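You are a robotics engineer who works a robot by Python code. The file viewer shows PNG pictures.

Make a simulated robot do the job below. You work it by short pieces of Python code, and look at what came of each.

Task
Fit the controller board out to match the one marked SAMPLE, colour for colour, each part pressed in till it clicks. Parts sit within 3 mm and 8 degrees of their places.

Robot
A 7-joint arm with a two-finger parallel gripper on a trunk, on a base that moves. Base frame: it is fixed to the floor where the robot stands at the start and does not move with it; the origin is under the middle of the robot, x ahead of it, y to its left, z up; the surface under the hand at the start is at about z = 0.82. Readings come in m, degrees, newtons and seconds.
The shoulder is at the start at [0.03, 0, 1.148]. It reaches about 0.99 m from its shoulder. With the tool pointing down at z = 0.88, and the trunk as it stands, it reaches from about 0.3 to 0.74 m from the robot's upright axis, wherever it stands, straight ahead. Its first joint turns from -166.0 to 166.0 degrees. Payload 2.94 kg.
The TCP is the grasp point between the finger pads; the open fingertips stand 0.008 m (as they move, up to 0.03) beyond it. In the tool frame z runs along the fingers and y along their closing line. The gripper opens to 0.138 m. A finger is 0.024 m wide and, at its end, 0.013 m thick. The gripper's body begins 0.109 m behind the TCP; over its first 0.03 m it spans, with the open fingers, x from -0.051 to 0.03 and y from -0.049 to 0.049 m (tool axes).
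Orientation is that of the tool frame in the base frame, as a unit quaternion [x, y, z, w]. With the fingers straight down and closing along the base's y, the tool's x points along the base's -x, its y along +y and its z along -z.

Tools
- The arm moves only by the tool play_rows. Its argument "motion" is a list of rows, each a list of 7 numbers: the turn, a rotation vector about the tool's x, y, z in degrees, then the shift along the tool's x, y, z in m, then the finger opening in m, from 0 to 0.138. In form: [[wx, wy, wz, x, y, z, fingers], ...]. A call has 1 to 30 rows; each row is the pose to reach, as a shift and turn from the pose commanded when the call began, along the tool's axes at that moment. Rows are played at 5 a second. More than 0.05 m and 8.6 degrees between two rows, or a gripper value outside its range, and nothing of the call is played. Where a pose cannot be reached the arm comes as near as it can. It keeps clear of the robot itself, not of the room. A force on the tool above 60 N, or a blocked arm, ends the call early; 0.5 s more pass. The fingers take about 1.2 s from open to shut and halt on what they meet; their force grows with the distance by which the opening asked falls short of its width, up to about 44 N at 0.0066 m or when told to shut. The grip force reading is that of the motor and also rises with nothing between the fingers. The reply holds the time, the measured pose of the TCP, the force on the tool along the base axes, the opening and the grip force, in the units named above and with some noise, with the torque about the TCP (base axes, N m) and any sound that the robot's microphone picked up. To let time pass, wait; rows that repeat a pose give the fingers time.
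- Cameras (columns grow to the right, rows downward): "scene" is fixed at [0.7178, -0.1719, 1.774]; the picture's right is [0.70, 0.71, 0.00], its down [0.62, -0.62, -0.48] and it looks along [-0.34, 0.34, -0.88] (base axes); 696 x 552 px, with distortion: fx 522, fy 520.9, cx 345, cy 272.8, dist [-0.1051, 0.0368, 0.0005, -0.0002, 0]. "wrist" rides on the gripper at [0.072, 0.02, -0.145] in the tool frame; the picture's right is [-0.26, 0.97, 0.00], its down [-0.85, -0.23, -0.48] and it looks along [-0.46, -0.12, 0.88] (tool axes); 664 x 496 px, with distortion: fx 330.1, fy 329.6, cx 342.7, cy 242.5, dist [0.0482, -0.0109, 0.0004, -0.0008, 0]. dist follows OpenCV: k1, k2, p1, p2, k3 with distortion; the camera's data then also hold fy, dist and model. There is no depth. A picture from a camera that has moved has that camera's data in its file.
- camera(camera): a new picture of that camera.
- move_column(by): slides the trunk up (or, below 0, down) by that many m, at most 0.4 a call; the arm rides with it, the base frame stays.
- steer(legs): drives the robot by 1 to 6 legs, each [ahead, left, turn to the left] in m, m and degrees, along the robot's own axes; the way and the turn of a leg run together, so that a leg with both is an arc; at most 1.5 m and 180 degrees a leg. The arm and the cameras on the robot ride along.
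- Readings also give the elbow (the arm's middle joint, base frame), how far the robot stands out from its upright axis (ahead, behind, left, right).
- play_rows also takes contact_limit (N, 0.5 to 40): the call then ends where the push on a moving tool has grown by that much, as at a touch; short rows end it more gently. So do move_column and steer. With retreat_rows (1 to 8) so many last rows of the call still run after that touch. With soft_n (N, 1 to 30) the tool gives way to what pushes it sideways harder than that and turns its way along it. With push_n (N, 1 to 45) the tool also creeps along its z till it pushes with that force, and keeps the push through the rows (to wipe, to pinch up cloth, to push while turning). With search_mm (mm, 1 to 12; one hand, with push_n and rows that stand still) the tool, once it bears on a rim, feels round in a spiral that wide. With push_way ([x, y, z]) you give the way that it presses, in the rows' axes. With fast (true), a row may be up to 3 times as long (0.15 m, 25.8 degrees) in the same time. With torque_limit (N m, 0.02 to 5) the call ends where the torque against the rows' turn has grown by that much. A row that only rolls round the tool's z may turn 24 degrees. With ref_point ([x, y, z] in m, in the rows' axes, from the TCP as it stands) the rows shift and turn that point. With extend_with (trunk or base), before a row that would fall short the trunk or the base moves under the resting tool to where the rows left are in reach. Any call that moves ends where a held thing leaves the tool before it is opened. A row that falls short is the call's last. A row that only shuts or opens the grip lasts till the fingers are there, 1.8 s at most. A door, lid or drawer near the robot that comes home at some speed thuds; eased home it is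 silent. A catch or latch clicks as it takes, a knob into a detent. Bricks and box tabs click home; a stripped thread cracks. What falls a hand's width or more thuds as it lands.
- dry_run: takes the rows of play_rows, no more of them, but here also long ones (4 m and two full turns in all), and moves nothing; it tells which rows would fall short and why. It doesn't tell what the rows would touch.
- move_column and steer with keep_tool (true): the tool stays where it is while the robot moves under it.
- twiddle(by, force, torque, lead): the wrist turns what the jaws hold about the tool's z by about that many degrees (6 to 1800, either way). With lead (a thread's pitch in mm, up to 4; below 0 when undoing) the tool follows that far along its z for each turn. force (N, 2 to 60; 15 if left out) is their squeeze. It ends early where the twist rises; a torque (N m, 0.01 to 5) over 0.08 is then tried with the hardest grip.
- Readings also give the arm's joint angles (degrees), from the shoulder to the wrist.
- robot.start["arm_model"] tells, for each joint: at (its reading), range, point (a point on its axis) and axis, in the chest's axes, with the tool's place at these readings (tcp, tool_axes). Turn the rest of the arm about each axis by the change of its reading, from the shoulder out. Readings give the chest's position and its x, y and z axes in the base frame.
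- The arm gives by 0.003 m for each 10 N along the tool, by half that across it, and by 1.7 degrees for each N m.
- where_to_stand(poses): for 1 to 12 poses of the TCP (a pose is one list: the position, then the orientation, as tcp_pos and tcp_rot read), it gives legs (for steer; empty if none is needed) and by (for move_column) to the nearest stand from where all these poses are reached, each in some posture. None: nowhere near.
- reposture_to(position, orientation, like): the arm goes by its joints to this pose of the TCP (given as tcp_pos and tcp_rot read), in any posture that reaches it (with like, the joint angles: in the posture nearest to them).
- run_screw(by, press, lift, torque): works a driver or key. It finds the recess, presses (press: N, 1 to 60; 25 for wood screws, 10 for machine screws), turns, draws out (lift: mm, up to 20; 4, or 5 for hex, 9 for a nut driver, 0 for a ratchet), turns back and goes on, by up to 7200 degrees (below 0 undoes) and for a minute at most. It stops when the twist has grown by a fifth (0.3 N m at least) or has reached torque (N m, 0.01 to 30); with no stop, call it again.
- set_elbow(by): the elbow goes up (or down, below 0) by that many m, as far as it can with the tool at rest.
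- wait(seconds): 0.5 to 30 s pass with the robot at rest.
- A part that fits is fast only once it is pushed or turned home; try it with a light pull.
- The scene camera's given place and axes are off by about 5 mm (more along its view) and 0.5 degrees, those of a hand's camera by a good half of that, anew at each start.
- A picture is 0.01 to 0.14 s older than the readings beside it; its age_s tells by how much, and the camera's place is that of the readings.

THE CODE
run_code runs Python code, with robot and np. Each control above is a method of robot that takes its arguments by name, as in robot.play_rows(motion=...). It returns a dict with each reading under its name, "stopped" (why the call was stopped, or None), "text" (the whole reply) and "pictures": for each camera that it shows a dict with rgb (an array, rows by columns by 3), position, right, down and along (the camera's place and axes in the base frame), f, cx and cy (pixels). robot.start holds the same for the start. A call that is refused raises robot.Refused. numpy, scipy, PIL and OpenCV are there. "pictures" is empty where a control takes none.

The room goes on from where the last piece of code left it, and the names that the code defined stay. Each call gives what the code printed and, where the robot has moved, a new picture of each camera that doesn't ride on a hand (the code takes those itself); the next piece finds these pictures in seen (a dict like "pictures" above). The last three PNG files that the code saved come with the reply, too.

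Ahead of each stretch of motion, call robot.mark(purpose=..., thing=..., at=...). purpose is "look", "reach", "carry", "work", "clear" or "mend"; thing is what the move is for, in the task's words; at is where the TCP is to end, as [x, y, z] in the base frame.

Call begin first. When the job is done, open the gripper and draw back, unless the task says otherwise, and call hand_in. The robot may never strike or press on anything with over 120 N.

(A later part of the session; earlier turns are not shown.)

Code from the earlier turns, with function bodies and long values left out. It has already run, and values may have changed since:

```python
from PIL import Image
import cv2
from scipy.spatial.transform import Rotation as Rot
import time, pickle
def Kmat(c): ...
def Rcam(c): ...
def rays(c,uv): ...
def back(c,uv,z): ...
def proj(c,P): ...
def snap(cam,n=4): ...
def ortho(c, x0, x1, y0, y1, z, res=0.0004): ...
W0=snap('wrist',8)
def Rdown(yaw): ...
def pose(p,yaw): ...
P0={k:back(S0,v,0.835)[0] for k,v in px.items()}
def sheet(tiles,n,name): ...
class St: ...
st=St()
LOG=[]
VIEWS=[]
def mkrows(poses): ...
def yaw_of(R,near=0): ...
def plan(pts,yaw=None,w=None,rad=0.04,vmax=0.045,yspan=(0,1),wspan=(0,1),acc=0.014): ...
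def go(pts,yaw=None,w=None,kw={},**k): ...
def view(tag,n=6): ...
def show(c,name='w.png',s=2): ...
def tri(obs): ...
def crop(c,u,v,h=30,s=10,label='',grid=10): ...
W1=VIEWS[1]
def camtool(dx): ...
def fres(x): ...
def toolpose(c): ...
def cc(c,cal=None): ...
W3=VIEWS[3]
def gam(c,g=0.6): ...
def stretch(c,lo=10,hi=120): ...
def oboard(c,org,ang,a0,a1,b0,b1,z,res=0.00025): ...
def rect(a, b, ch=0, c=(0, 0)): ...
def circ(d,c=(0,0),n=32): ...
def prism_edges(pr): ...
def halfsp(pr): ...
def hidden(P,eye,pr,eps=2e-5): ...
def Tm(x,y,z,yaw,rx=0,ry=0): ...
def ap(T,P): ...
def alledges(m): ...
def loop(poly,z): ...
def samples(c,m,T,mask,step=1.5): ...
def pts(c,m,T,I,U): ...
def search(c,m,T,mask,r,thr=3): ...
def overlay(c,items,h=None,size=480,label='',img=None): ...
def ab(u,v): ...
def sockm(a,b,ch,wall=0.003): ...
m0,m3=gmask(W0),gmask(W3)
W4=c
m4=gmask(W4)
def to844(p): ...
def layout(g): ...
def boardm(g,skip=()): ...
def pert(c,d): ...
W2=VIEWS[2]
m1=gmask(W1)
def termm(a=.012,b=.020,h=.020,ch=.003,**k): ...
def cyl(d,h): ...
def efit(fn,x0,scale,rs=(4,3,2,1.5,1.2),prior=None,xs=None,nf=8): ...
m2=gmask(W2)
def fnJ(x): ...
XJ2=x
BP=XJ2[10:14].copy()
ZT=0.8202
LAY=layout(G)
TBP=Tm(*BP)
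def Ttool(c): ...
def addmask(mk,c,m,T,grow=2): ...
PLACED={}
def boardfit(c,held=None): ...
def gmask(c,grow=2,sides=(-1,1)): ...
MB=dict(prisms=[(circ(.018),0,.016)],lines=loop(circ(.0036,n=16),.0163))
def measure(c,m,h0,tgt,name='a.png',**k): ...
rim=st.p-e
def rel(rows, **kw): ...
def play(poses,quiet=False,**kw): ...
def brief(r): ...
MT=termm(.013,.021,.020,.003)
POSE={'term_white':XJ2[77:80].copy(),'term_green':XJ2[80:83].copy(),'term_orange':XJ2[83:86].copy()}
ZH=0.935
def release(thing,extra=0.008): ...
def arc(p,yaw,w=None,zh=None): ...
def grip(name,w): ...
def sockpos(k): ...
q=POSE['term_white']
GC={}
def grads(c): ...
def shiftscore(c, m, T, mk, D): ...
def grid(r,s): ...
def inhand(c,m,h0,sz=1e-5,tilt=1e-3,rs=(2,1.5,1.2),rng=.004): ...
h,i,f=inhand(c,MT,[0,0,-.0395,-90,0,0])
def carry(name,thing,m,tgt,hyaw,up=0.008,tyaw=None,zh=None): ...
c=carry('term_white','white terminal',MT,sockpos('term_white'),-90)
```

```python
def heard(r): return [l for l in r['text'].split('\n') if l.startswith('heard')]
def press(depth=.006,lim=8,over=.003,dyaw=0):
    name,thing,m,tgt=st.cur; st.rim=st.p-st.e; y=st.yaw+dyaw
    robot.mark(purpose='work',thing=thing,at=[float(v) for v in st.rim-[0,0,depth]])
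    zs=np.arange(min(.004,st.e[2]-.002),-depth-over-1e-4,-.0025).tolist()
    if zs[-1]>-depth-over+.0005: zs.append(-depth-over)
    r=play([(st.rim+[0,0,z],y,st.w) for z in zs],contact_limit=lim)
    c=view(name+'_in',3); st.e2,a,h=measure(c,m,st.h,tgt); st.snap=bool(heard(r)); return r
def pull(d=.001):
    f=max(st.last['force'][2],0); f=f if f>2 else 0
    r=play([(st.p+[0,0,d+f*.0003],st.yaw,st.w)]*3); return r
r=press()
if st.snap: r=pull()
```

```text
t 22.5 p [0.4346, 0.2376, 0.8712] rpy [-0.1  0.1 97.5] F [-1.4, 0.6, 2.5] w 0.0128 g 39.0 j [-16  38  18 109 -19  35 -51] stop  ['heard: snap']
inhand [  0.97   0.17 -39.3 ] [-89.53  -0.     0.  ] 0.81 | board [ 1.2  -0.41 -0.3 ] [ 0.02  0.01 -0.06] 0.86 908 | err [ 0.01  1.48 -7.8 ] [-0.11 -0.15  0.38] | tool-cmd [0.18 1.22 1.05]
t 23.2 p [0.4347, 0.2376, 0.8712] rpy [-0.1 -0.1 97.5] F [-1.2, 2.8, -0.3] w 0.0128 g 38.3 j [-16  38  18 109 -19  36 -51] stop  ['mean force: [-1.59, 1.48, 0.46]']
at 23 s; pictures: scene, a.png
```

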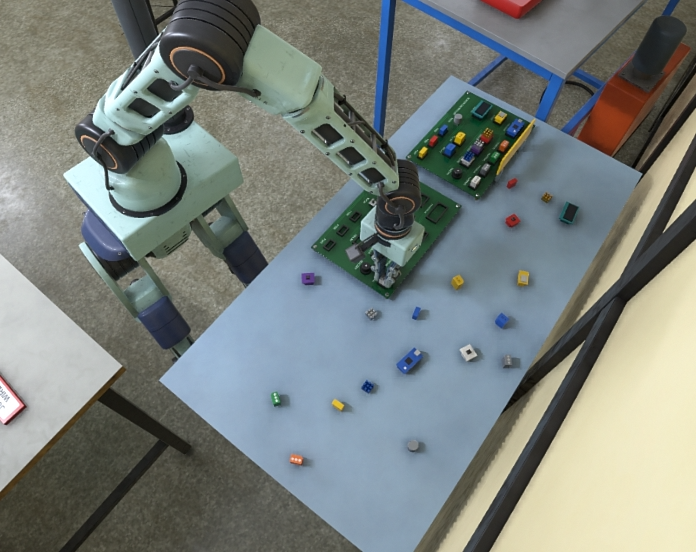

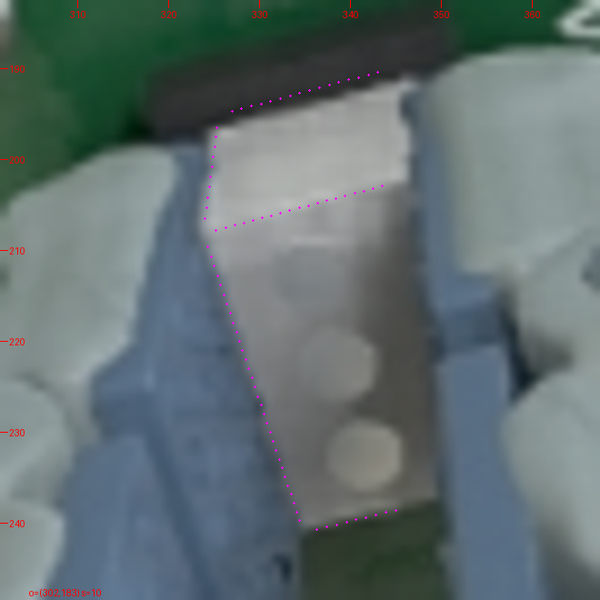

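```python
r=pull()
print([(i,v['tag']) for i,v in enumerate(VIEWS)])
def vmask(c,held=None,placed=()):
    k=cc(c); mk=gmask(c)
    if held: addmask(mk,k,held[0],Ttool(c)@Tm(*held[1]))
    for n in placed: addmask(mk,k,PLACED[n][0],TBP@PLACED[n][1])
    return mk
hb=(MB,[.0006,0,-.036,0]); ht=(MT,[.0007,0,-.0393,-90])
VV=[(W0,m0),(W3,m3),(W4,m4),(W1,m1),(W2,m2),(VIEWS[5],vmask(VIEWS[5],hb)),(VIEWS[6],vmask(VIEWS[6],hb)),(VIEWS[7],gmask(VIEWS[7],1)),(VIEWS[9],vmask(VIEWS[9],ht,['buzzer'])),(VIEWS[10],vmask(VIEWS[10],ht,['buzzer']))]
def fnJ(x):
    m=boardm(x[14:42]); T=Tm(*x[10:14]); C=[(cc(pert(c,x[60+6*i:66+6*i]),x[:6]),mk) for i,(c,mk) in enumerate(VV)]
    out=[(C[j][0],m,T,C[j][1]) for j in (0,1,2,5,6,8,9)]; zt=x[42]; tm=termm(*x[43:47])
    for j in range(3):
        q=x[47+3*j:50+3*j]; out+=[(c,tm,Tm(q[0],q[1],zt,q[2]),mk) for c,mk in (C[0],C[3],C[4],C[7])]
    out+=[(c,cyl(x[58],x[59]),Tm(x[56],x[57],zt,0),mk) for c,mk in (C[0],C[3])]
    return out
x0=np.r_[XJ2[:42],XJ2[72:],np.zeros(60)]
scl=np.r_[[.01]*3,[.02]*3,[.003]*4,[.005]*3,2,[.002]*28,.005,[.002]*4,[.005,.005,5]*3,[.005]*2,[.002]*2,([.0004]*3+[.001]*3)*10]
t=time.time(); x,i=efit(fnJ,x0,scl,rs=(4,3,2,1.2),prior=lambda x:0.5*fres(x[:10])); print(time.time()-t)
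print((x[:10]*1000).round(2),(i['sd'][:13]*1000).round(2)); print(x[10:14]); print((x[14:42]*1000).round(2)); print((x[60:].reshape(-1,6)*1000).round(2)); print(x[42:60].round(5)); print(i['n'],i['good'],i['med']); XJ3=x
```

```text
t 23.9 p [0.4347, 0.2375, 0.8712] rpy [-0.1 -0.1 97.5] F [-0.7, 3.8, -3.4] w 0.0128 g 38.5 j [-16  38  18 109 -19  35 -52] stop  ['mean force: [-0.13, 3.75, -2.35]']
[(0, 'start'), (1, 'buzzer_hover'), (2, 'buzzer_grip'), (3, 'buzzer_over1'), (4, 'buzzer_over2'), (5, 'buzzer_over3'), (6, 'buzzer_in'), (7, 'term_white_pre'), (8, 'term_white_grip'), (9, 'term_white_over'), (10, 'term_white_in')]
16.397326469421387
[ 0.6   1.65 -0.35  0.5  -0.91  2.87 11.96 29.24  7.97  0.41] [0.2  0.16 0.91 0.52 0.5  0.96 0.15 0.98 0.82 0.2  0.21 0.22 0.99]
[0.38736681 0.23144443 0.83947842 7.67692784]
[ 45.86  46.91 -48.89 -94.76  40.9  209.42  -5.02 217.4  -54.98 209.38  13.33  21.36   3.14  18.43  18.39  21.35   4.17  16.38  20.37   9.4   19.36  20.39  46.3   16.4
  26.35  20.36  40.29   3.14]
[[ 0.52 -0.07  0.27 -0.34 -0.45  0.09]
 [-0.   -0.47  0.11  0.61 -0.78  0.97]
 [ 0.07  0.2  -0.37 -1.44  0.43 -0.87]
 [-0.21  0.27  0.7   0.5  -0.73 -0.15]
 [ 0.58 -0.1  -0.1  -0.03 -0.04 -0.36]
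 [-0.39 -0.46  0.21 -0.35  0.91 -0.15]
 [ 0.13  0.6  -0.17 -0.44 -1.53 -0.19]
 [-0.51  0.33 -0.84 -0.11  1.   -0.13]
 [ 0.04 -0.47  0.26  0.08  0.1   0.91]
 [-0.25  0.16 -0.04 -0.14  0.48 -0.28]]
[  0.8197    0.01299   0.02104   0.01985   0.00299   0.3161   -0.0657   -5.61268   0.45833  -0.08052  63.54821   0.5651   -0.12713 -57.22981   0.32353  -0.14843
   0.01784   0.0157 ]
9821 0.84 0.05
at 24 s; pictures: scene
```

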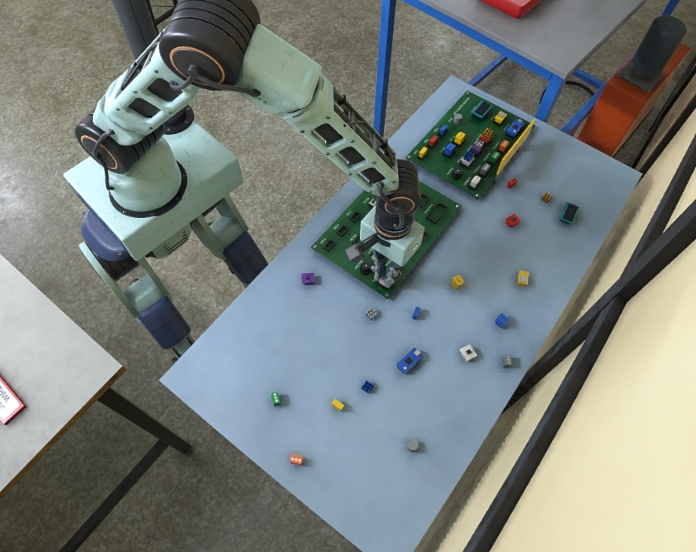

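```python
x0=XJ3.copy(); x0[60:]=0; x0[14:24]=np.array([46,47,-49,-95,41,210,-5,218,-55,210])/1000; x0[43:47]=[.013,.021,.020,.003]
s2=scl.copy(); s2[14:24]=1e-6; s2[43:47]=1e-5
x,i=efit(fnJ,x0,s2,rs=(3,2,1.2),prior=lambda x:0.5*fres(x[:10]))
print((x[:10]*1000).round(2),(i['sd'][:13]*1000).round(2)); print(x[10:14]); print((x[14:42]*1000).round(2)); print((x[60:].reshape(-1,6)*1000).round(2)); print(x[42:60].round(5)); print(i['n'],i['good'],i['med']); XJ4=x
CAL=x[:6].copy(); BP=x[10:14].copy(); G=x[14:42].copy(); ZT=x[42]; LAY=layout(G); TBP=Tm(*BP)
POSE={'term_white':x[47:50].copy(),'term_green':x[50:53].copy(),'term_orange':x[53:56].copy()}
for j in (5,6): measure(VIEWS[j],MB,[0,0,ZT-.8565,0,0,0],[0,0,0],name=None)
for j in (9,10): measure(VIEWS[j],MT,[0,0,ZT-.8593,-90,0,0],sockpos('term_white'),name=None)
print(np.array([(toolpose(v)[0]-v['tcp'])*1000 for v in VIEWS]).round(2))
```

```text
[ 0.58  1.58 -0.31  0.25 -0.82  2.76 11.96 29.24  7.99  0.4 ] [0.2  0.15 0.91 0.45 0.44 0.96 0.15 0.98 0.82 0.2  0.2  0.19 0.92]
[0.38744291 0.23162801 0.83887813 7.68308522]
[ 46.    47.   -49.   -95.    41.   210.    -5.   218.   -55.   210.    13.32  21.41   3.18  18.46  18.41  21.42   4.19  16.43  20.43   9.43  19.41  20.43  46.44  16.45
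  26.43  20.37  40.43   3.14]
[[ 0.54 -0.23  0.4   0.06 -0.51  0.15]
 [-0.09 -0.38  0.17  0.77 -0.66  0.86]
 [-0.01  0.29 -0.39 -1.44  0.54 -0.89]
 [-0.2   0.23  0.7   0.47 -0.62 -0.18]
 [ 0.58 -0.14 -0.11 -0.07  0.1  -0.39]
 [-0.47 -0.36  0.16 -0.42  1.   -0.1 ]
 [ 0.04  0.69 -0.24 -0.52 -1.49 -0.1 ]
 [-0.53  0.23 -0.81 -0.19  1.02 -0.07]
 [ 0.21 -0.48  0.23  0.31 -0.12  0.85]
 [-0.08  0.15 -0.1   0.09  0.26 -0.29]]
[  0.81944   0.013     0.021     0.02      0.003     0.31613  -0.06574  -5.58037   0.45842  -0.08056  63.50878   0.56523  -0.12717 -57.15281   0.32358  -0.14853
   0.01785   0.01574]
9824 0.84 0.05
inhand [  1.2    0.07 -37.06] [ 0.  0. -0.] 0.79 | board [ 0.51  0.39 -0.16] [ 0.01  0.02 -0.06] 0.85 1632 | err [-0.4   0.04  5.38] [ 0.1   0.07 42.42] | tool-cmd [-47.11  -5.18   7.03]
inhand [  1.21   0.06 -37.06] [ 0.  0. -0.] 0.62 | board [-0.09 -0.68  0.24] [0.01 0.03 0.09] 0.84 1628 | err [ 0.18 -0.07 -5.55] [ 0.09  0.13 42.48] | tool-cmd [-47.01  -6.24  -3.5 ]
inhand [  1.15   0.2  -39.86] [-89.58  -0.     0.  ] 0.93 | board [-0.24  0.47 -0.27] [-0.06 -0.01  0.  ] 0.87 913 | err [-0.78 -0.11 10.13] [-0.12 -0.21  0.26] | tool-cmd [-0.75  0.94 14.47]
inhand [  1.36   0.19 -39.86] [-89.57  -0.     0.  ] 0.81 | board [ 0.09 -0.15  0.11] [ 0.02 -0.01 -0.02] 0.86 906 | err [-0.04  0.93 -6.42] [-0.1  -0.19  0.33] | tool-cmd [ 0.18  1.22 -1.7 ]
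[[-1.7   0.1  -0.2 ]
 [-0.78 -0.88  0.99]
 [-0.96  0.86  1.  ]
 [ 0.29  0.35 -0.15]
 [-0.16  1.16  0.38]
 [ 1.17 -1.   -1.14]
 [ 0.77 -0.65  0.73]
 [-0.37 -0.27  1.  ]
 [-0.46 -0.29  0.99]
 [-0.07  0.73 -0.99]
 [-0.45 -0.19  1.24]]
at 24 s; pictures: none, as the robot has not moved
```

```python
PLACED['term_white']=(MT,Tm(*LAY['term_white'][0],-.006,0))
P1={k:v+[.006,.004,-.004] for k,v in P0.items()}
def seenin(P,idx=None):
    out=[]
    for j,c in enumerate(VIEWS):
        if idx is not None and j not in idx: continue
        k=cc(c); d=(P-k['position'])@k['along']
        if d<.05: continue
        u,v=proj(k,P)[0]
        if 5<u<659 and 5<v<480 and not gmask(c)[int(v),int(u)]: out.append((d,j,u,v))
    return sorted(out)
def gallery(names,n=3,name='a.png',size=380,idx=None):
    tiles=[]
    for k in names:
        L=seenin(P1[k],idx); used=[]; T=[]
        for d,j,u,v in L:
            if any(np.linalg.norm(VIEWS[j]['position']-p)<.04 for p in used) or len(T)==n: continue
            used.append(VIEWS[j]['position']); h=int(330*(.036 if k in('proc','display') else .026)/d)
            T.append(crop(gam(VIEWS[j],.8),u,v,h,max(1,round(size/2/h)),f'{k} v{j}').resize((size,size),Image.LANCZOS))
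        tiles+=T+[Image.new('RGB',(size,size))]*(n-len(T))
    sheet(tiles,n,name)
gallery(['drv_white','drv_purple','proc'],4,'a.png'); gallery(['relay_yellow','relay_blue','radio'],4,'b.png'); gallery(['hs_silver','hs_blue','knob'],4,'c.png')
```

```text
at 24 s; pictures: a.png, b.png, c.png
```

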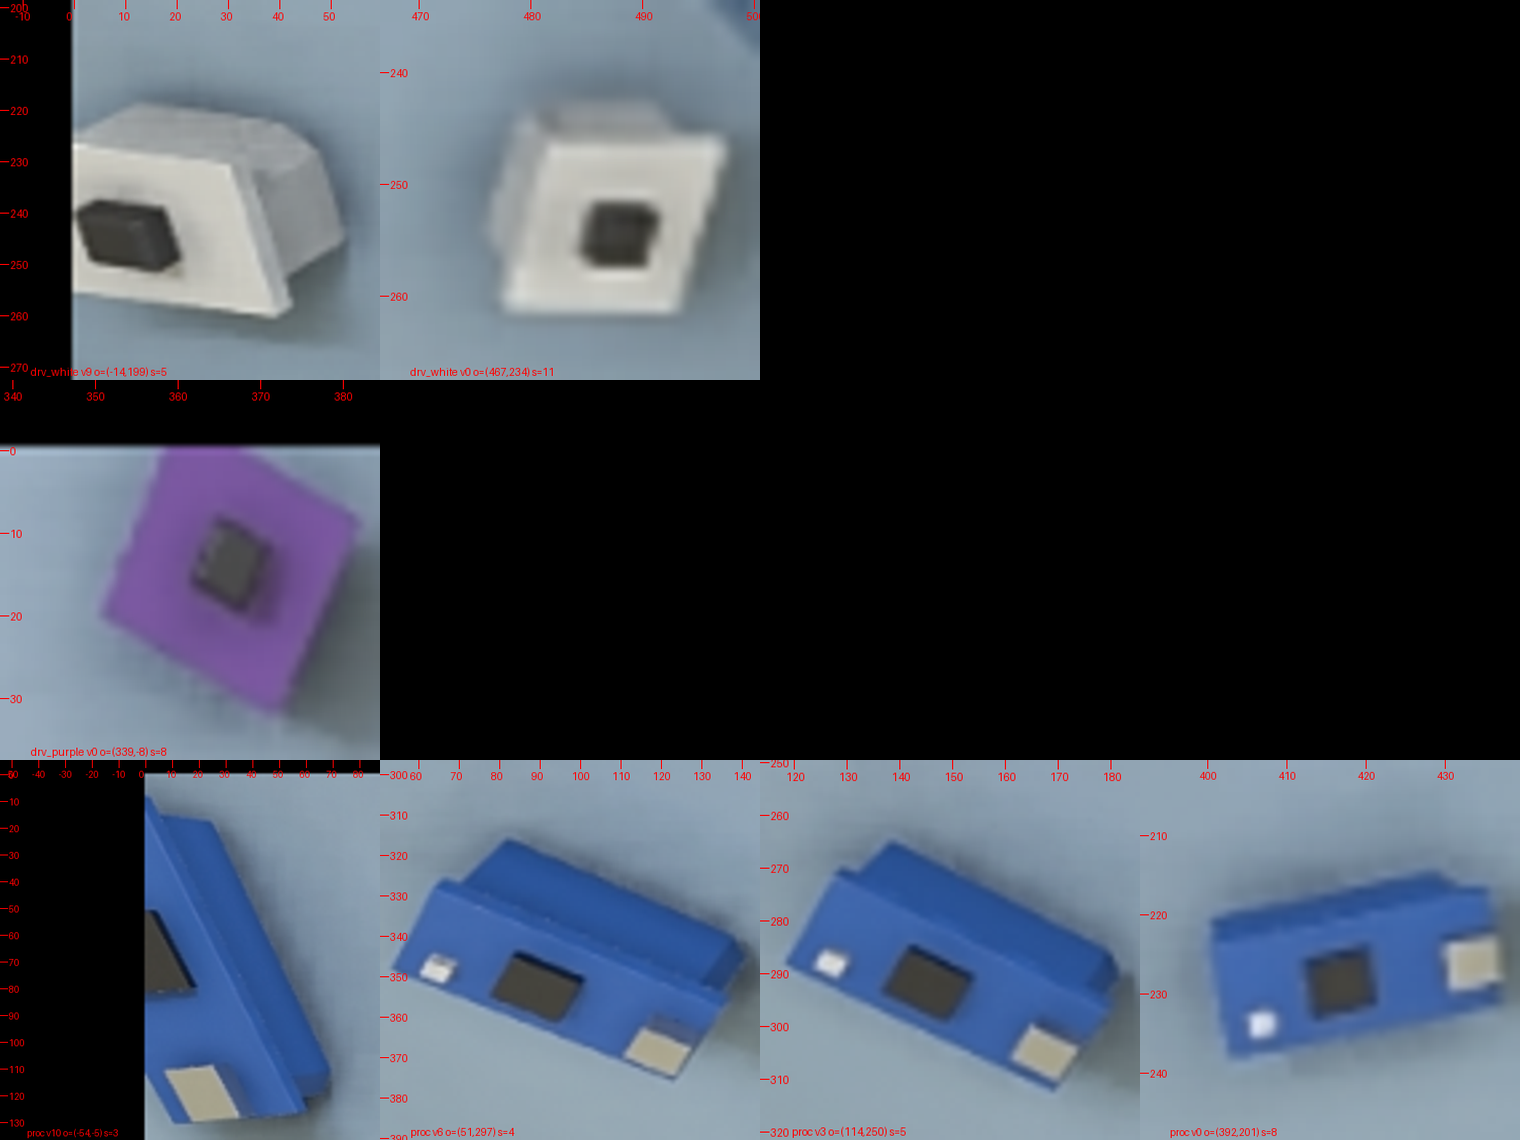

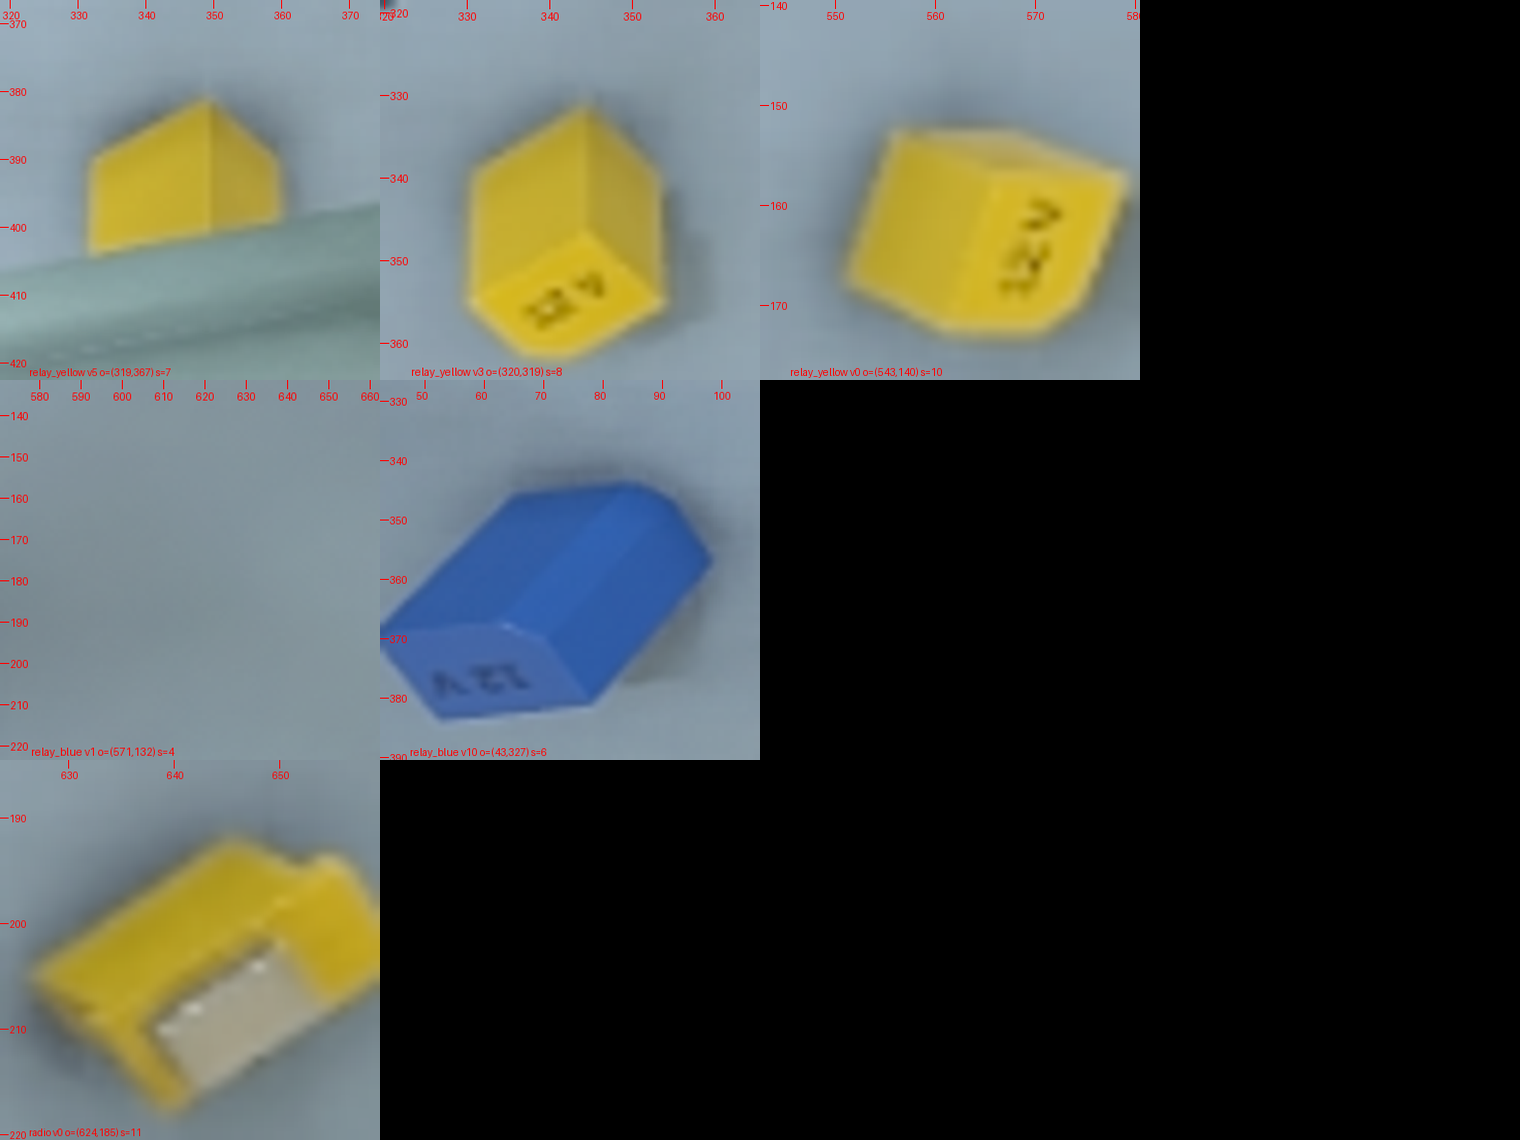

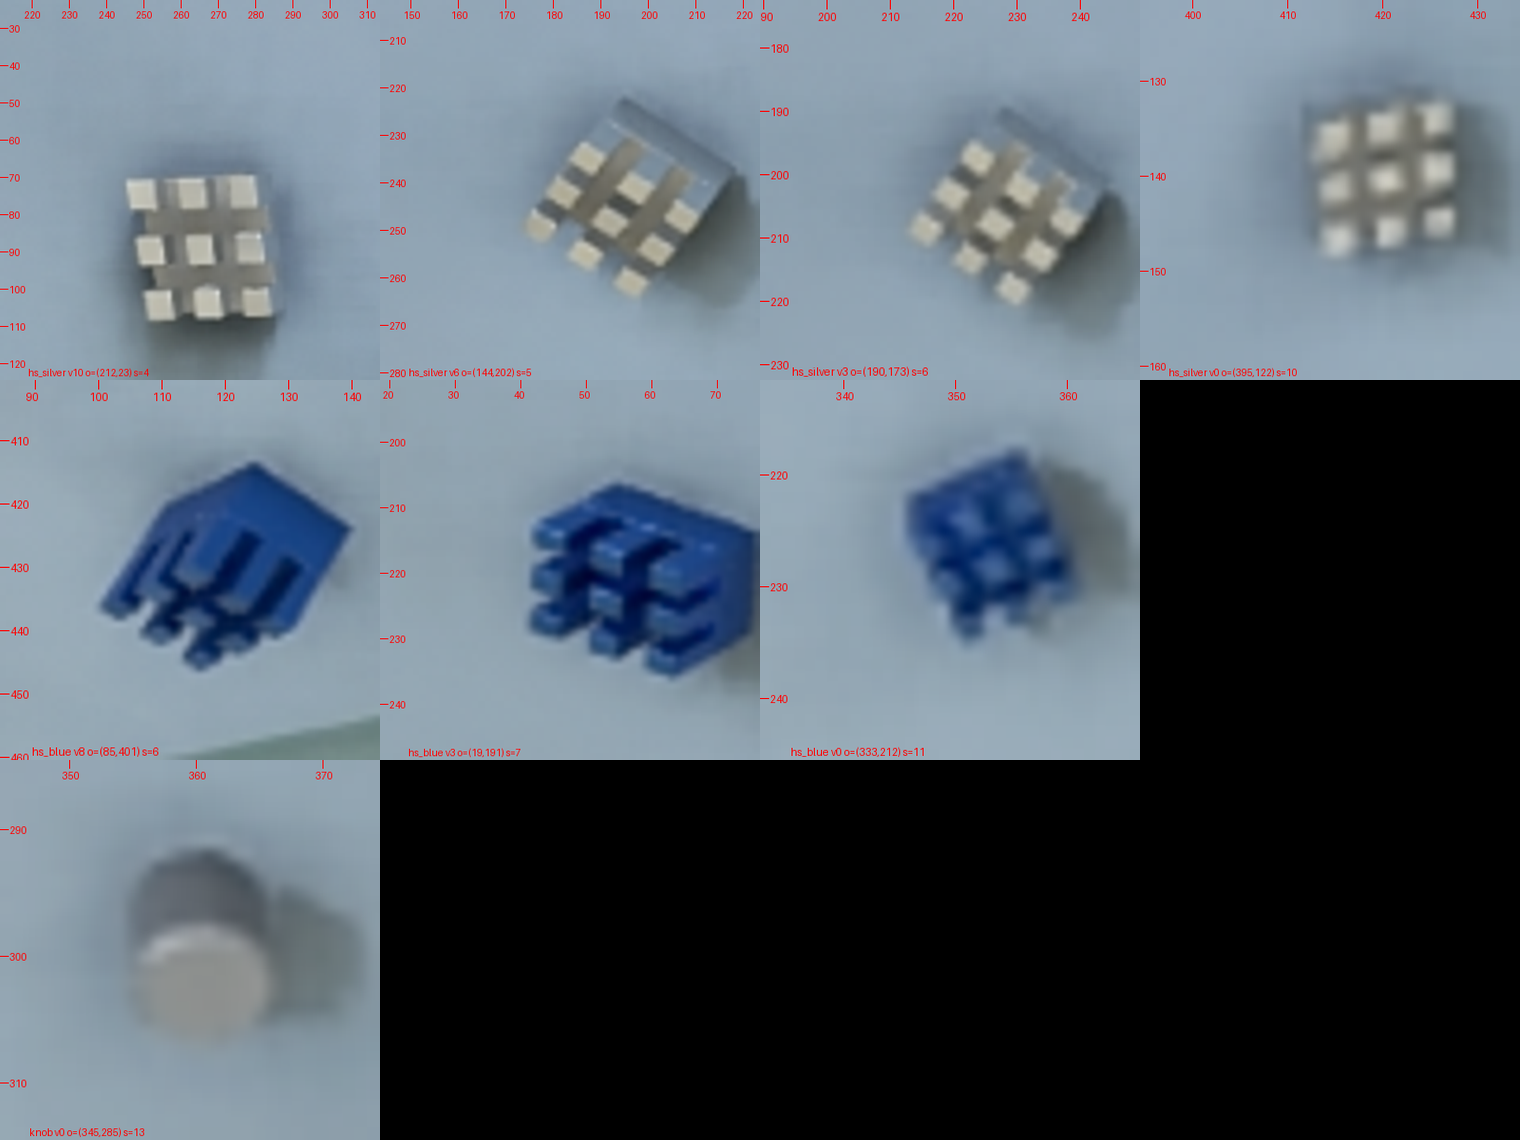

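```python
def proj(c,P):
    P=np.array(P,float).reshape(-1,3); q=(P-np.array(c['position']))@Rcam(c); z=np.maximum(q[:,2],1e-3)
    x=q[:,0]/z; y=q[:,1]/z; k1,k2,p1,p2,k3=c['dist']; r2=np.minimum(x*x+y*y,3)
    g=1+k1*r2+k2*r2*r2
    xd=x*g+2*p1*x*y+p2*(r2+2*x*x); yd=y*g+p1*(r2+2*y*y)+2*p2*x*y
    return np.c_[c['f']*xd+c['cx'],c['fy']*yd+c['cy']]
def fetch(name,thing,m,hyaw,w,zg=.0395,yawadd=0,open_=.015):
    q=POSE[name]; p=[q[0]+.0005,q[1],ZT+zg]; robot.mark(purpose='reach',thing=thing,at=[float(v) for v in p])
    r=arc(p,q[2]-hyaw+yawadd,w+open_); assert not r['stopped']
    c=view(name+'_pre',3); h,i,f=inhand(c,m,[0,0,-zg,hyaw,0,0]); print('pre',(h[:3]*1000).round(2),h[3].round(1),i['good']); overlay(f[0],[f[1:]],size=500).save('g.png')
    assert i['good']>.5 and abs(h[0])<.0035 and abs(h[1])<.0035
    return grip(name,w)
release('white terminal')
fetch('term_green','green terminal',MT,0,.021)
c=carry('term_green','green terminal',MT,sockpos('term_green'),0,up=.007); show(c)
```

```text
t 24.9 p [0.4348, 0.2375, 0.8711] rpy [ 0.1 -0.1 97.5] F [0.1, 0.3, 0.9] w 0.0206 g 0.1 j [-16  38  18 109 -19  36 -52] stop  ['mean force: [-0.17, 0.47, 0.05]']
t 28.0 p [0.4587, -0.0809, 0.859] rpy [-0.  -0.3 63.8] F [-0.4, -0.4, 0.3] w 0.0363 g 0.1 j [ 18  36   9 116 -10  29 -66] stop  []
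pre [  0.09   0.39 -39.5 ] -1.0 0.7
t 28.7 p [0.4588, -0.0808, 0.859] rpy [-0.  -0.3 63.8] F [0.2, -0.2, -0.5] w 0.0216 g 37.7 j [ 18  36   9 116 -10  29 -66] stop  ['mean force: [0.07, 0.05, 0.12]']
hz -0.039553530544764515 tool-cmd [-0.5   0.03  0.11]
at grip [  0.28   0.05 -39.55] -1.3 0.72
t 32.2 p [0.4213, 0.3288, 0.8838] rpy [0.2 0.1 7.7] F [0.0, 0.0, 0.1] w 0.0216 g 37.0 j [-38  40   2 100  -2  40  34] stop  []
inhand [  0.     0.16 -39.55] [-0.48  0.    0.  ] 0.69 | board [-0.45 -0.31  0.69] [ 0.    0.   -0.03] 0.78 1738 | err [-0.7  -0.44  6.39] [ 0.19  0.13 -0.41] | tool-cmd [-0.72 -1.04  0.08]
at 32 s; pictures: scene, g.png, a.png, w.png
```

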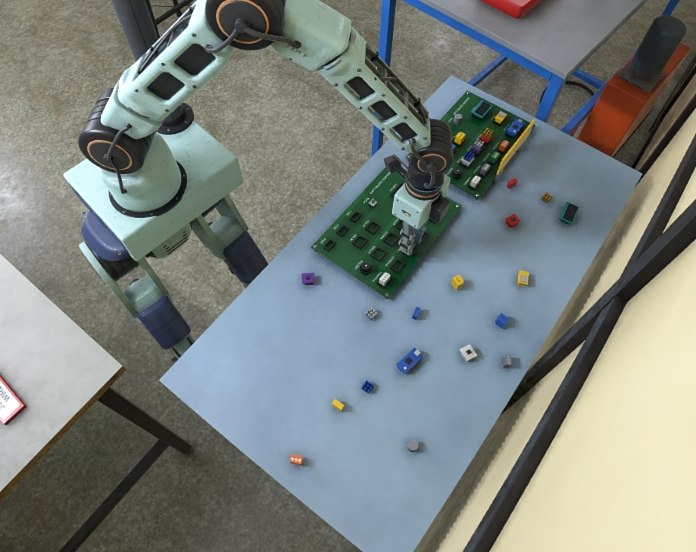

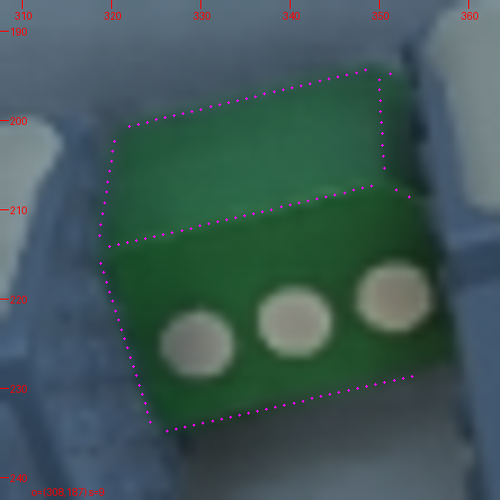

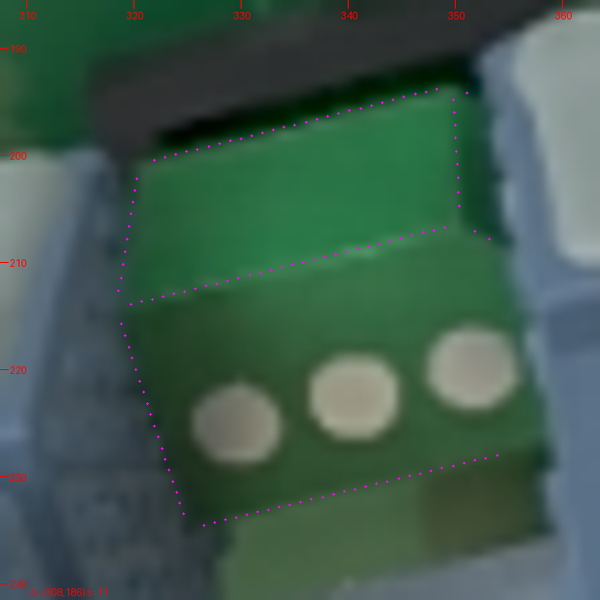

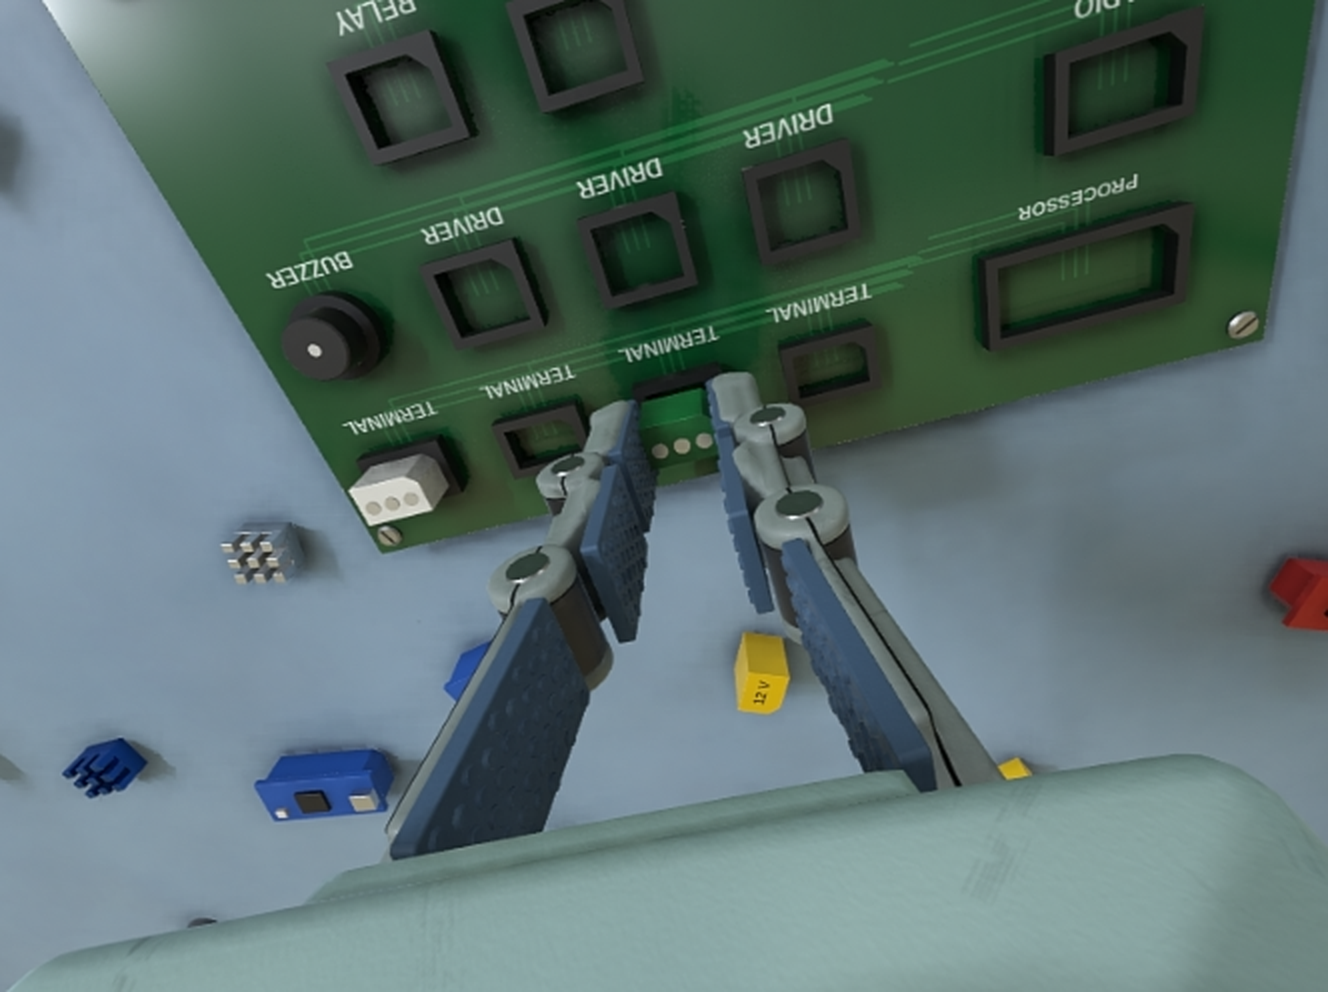

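```python
def pull(d=.0012):
    if st.last['stopped']: z=st.p[2]+d
    else: z=st.rim[2]+st.e2[2]+d
    r=play([([st.p[0],st.p[1],z],st.yaw,st.w)]*3); st.held=r['mean force'][2]<-1.5 and not heard(r); print('HELD' if st.held else 'NOT SURE'); return r
def done(depth=.006):
    name,thing,m,tgt=st.cur; PLACED[name]=(m,Tm(tgt[0],tgt[1],tgt[2]-depth,0))
r=press()
if st.snap: r=pull()
```

```text
t 33.6 p [0.423, 0.3284, 0.8733] rpy [ 0.1 -0.   7.8] F [-1.6, -2.5, 4.1] w 0.0216 g 37.1 j [-38  42   2  99  -2  39  34] stop  ['heard: snap']
inhand [  1.43  -0.05 -39.55] [0.13 0.   0.  ] 0.44 | board [-0.49  0.15  0.  ] [ 0.1   0.   -0.02] 0.78 1806 | err [ 1.64 -0.28 -5.45] [0.14 0.16 0.23] | tool-cmd [-0.52 -0.58  2.44]
t 34.3 p [0.423, 0.3284, 0.8733] rpy [ 0.1 -0.   7.8] F [0.6, -0.3, -4.6] w 0.0216 g 36.7 j [-38  42   2  99  -2  39  34] stop  ['mean force: [0.2, 0.02, -4.81]']
HELD
at 34 s; pictures: scene, a.png
```

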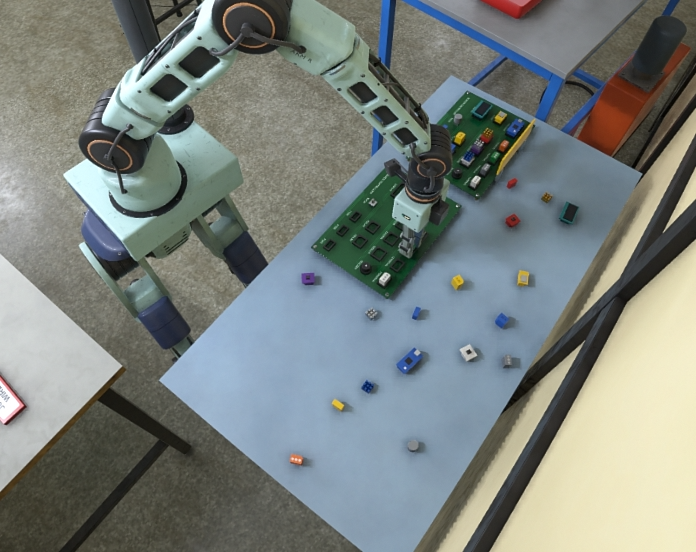

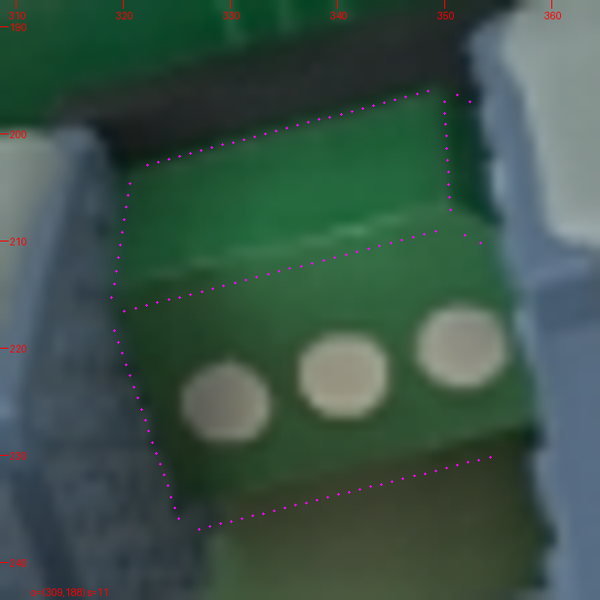

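```python
def trunc(m,d):
    o=dict(m); o['prisms']=[(p[0],max(p[1],d),p[2]) for p in m['prisms']]; return o
def press(depth=.006,lim=8,over=.003,dyaw=0,hide=True):
    name,thing,m,tgt=st.cur; st.rim=st.p-st.e; y=st.yaw+dyaw
    robot.mark(purpose='work',thing=thing,at=[float(v) for v in st.rim-[0,0,depth]])
    zs=np.arange(min(.004,st.e[2]-.002),-depth-over-1e-4,-.0025).tolist()
    if zs[-1]>-depth-over+.0005: zs.append(-depth-over)
    r=play([(st.rim+[0,0,z],y,st.w) for z in zs],contact_limit=lim)
    c=view(name+'_in',3); st.e2,a,h=measure(c,trunc(m,depth) if hide else m,st.h,tgt,rng=.0012); st.snap=bool(heard(r)); return r
done(); release('green terminal')
fetch('term_orange','orange terminal',MT,-90,.013); show(VIEWS[-1],'w1.png')
c=carry('term_orange','orange terminal',MT,sockpos('term_orange'),-90,up=.007); show(c)
```

```text
t 35.3 p [0.4232, 0.3286, 0.8736] rpy [ 0.1 -0.   7.8] F [1.3, -0.4, 0.4] w 0.0299 g 0.1 j [-38  42   2  99  -2  39  34] stop  ['mean force: [-0.69, -0.08, 0.07]']
t 39.2 p [0.5649, -0.1274, 0.8593] rpy [ 0.1 -0.1 32.5] F [-0.8, 0.4, 0.0] w 0.0299 g 0.0 j [ 17  48   4  90  -5  43 -42] stop  []
pre [  0.46   1.32 -39.5 ] -89.3 0.83
t 39.9 p [0.5646, -0.1273, 0.8593] rpy [ 0.1 -0.  32.9] F [-0.2, -0.3, 0.8] w 0.0134 g 35.5 j [ 17  48   5  90  -5  43 -43] stop  ['mean force: [0.09, 0.5, 0.07]']
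hz -0.039824078371035854 tool-cmd [-1.04 -1.72  0.65]
at grip [  1.     0.34 -39.82] -89.89 0.81
t 44.0 p [0.4163, 0.374, 0.8858] rpy [ 0.1  0.1 97.4] F [-0.7, 0.5, 0.7] w 0.0134 g 35.0 j [-29  45  22  93 -21  46 -38] stop  []
inhand [  0.99   0.28 -39.82] [-89.82  -0.     0.  ] 0.82 | board [ 0.1   0.46 -0.75] [-0.04 -0.07 -0.02] 0.82 1515 | err [0.54 0.3  6.09] [ 0.04  0.06 -0.01] | tool-cmd [ 0.56  0.86 -1.66]
at 44 s; pictures: scene, g.png, a.png, w.png
```

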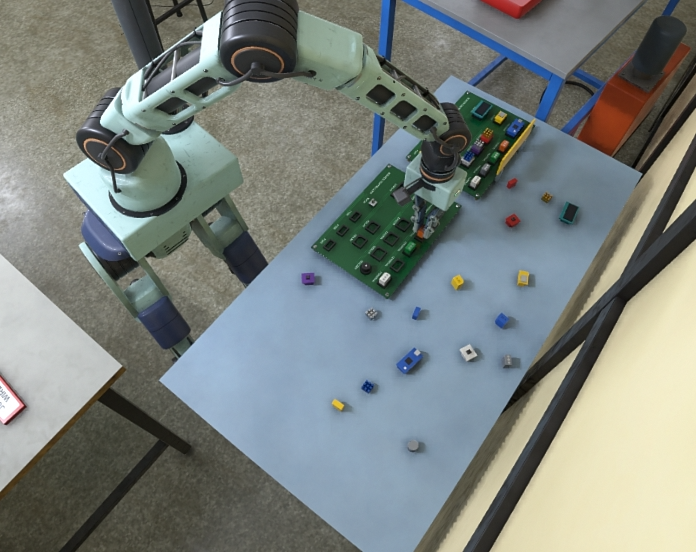

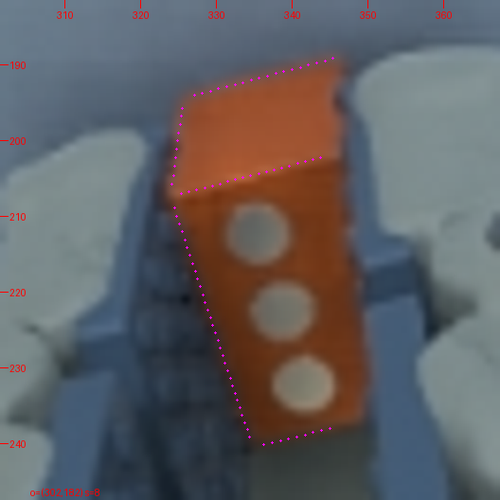

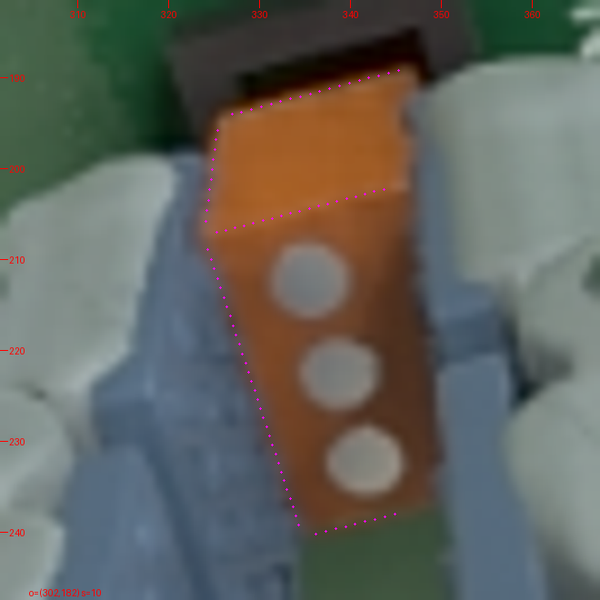

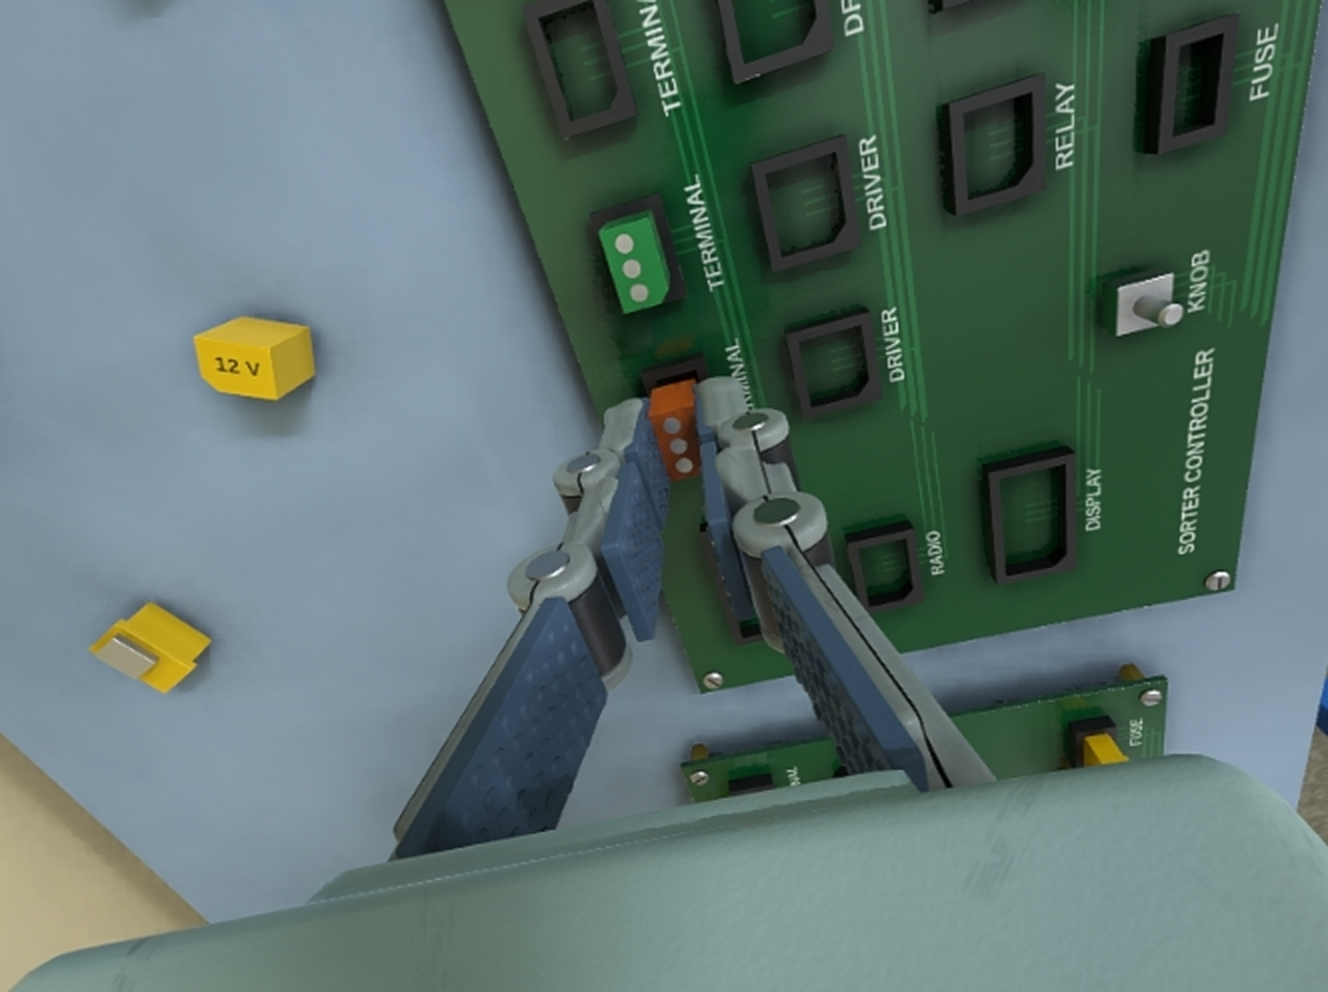

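```python
r=press()
if st.snap: r=pull()
def goodviews(P,n=4,idx=None):
    used=[];out=[]
    for d,j,u,v in seenin(P,idx):
        if any(np.linalg.norm(VIEWS[j]['position']-p)<.03 for p in used) or len(out)==n: continue
        used.append(VIEWS[j]['position']); out.append(j)
    return out
def locate(name,mf,d0=(),yaws=range(-180,180,5),idx=None,n=4,rng=.012,ds=.002,size=380,P=None):
    P=P1[name] if P is None else P; J=goodviews(P,n,idx); MK=[gmask(VIEWS[j]) for j in J]; m=mf(*d0); D=grid(rng,.001); res=[]
    for y in yaws:
        s=sum(shiftscore(cc(VIEWS[j]),m,Tm(P[0],P[1],ZT,y),mk,D) for j,mk in zip(J,MK)); res.append((s.max(),y,D[s.argmax()]))
    res.sort(key=lambda t:-t[0]); s,y,d=res[0]; nd=len(d0)
    alt=[(round(float(a),1),b) for a,b,_ in res if abs((b-y+180)%360-180)>40][:1]
    def fn(x): 
        m=mf(*x[3:3+nd]); return [(cc(pert(VIEWS[j],np.r_[x[3+nd+3*a:6+nd+3*a],0,0,0])),m,Tm(x[0],x[1],ZT,x[2]),MK[a]) for a,j in enumerate(J)]
    x,i=efit(fn,np.r_[P[:2]+d[:2],y,d0,np.zeros(3*len(J))],np.r_[.003,.003,8,np.full(nd,ds),np.full(3*len(J),.0005)],rs=(3,2,1.5,1.2))
    print(name,J,'score',round(float(s),1),alt,'pose',x[:2].round(4),x[2].round(1),'dims',(x[3:3+nd]*1000).round(1),'good',i['good'])
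    POSE[name]=x[:3].copy(); P1[name]=np.r_[x[:2],.83]
    T=[overlay(f[0],[f[1:]],size=size,label=f'{name} v{j}',img=gam(f[0],.8)) for f,j in zip(fn(x),J)]
    return T+[Image.new('RGB',(size,size))]*(n-len(T))
T=locate('relay_yellow',termm,(.016,.020,.024,.004))+locate('fuse_yellow',lambda a,b,h:termm(a,b,h,0),(.009,.019,.02),range(0,180,5))+locate('fuse_blue',lambda a,b,h:termm(a,b,h,0),(.009,.019,.02),range(0,180,5))
sheet(T,4,'b.png')
```

```text
t 45.4 p [0.4148, 0.3745, 0.8735] rpy [-0.1 -0.2 97.4] F [1.0, 0.2, 3.6] w 0.0134 g 35.5 j [-29  46  21  93 -22  44 -37] stop  []
inhand [ -0.24   0.28 -39.82] [-90.29  -0.     0.  ] 0.56 | board [-0.73  0.03 -0.53] [-0.01 -0.08  0.02] 0.82 1540 | err [-0.31 -0.7  -4.8 ] [ 0.12 -0.07 -0.49] | tool-cmd [-0.69  0.85  2.26]
relay_yellow [18, 5, 3, 0] score 113.4 [(100.2, 75)] pose [0.5416 0.3442] -107.3 dims [15.9 20.  22.8  3.9] good 0.9
fuse_yellow [15, 11, 8, 0] score 111.5 [(51.7, 55)] pose [ 0.5479 -0.0072] 100.9 dims [10.  20.2 18.2] good 0.73
fuse_blue [10, 0] score 41.7 [(23.5, 115)] pose [0.5268 0.2324] 21.1 dims [10.3 19.1 17.6] good 0.72
at 45 s; pictures: scene, a.png, b.png
```

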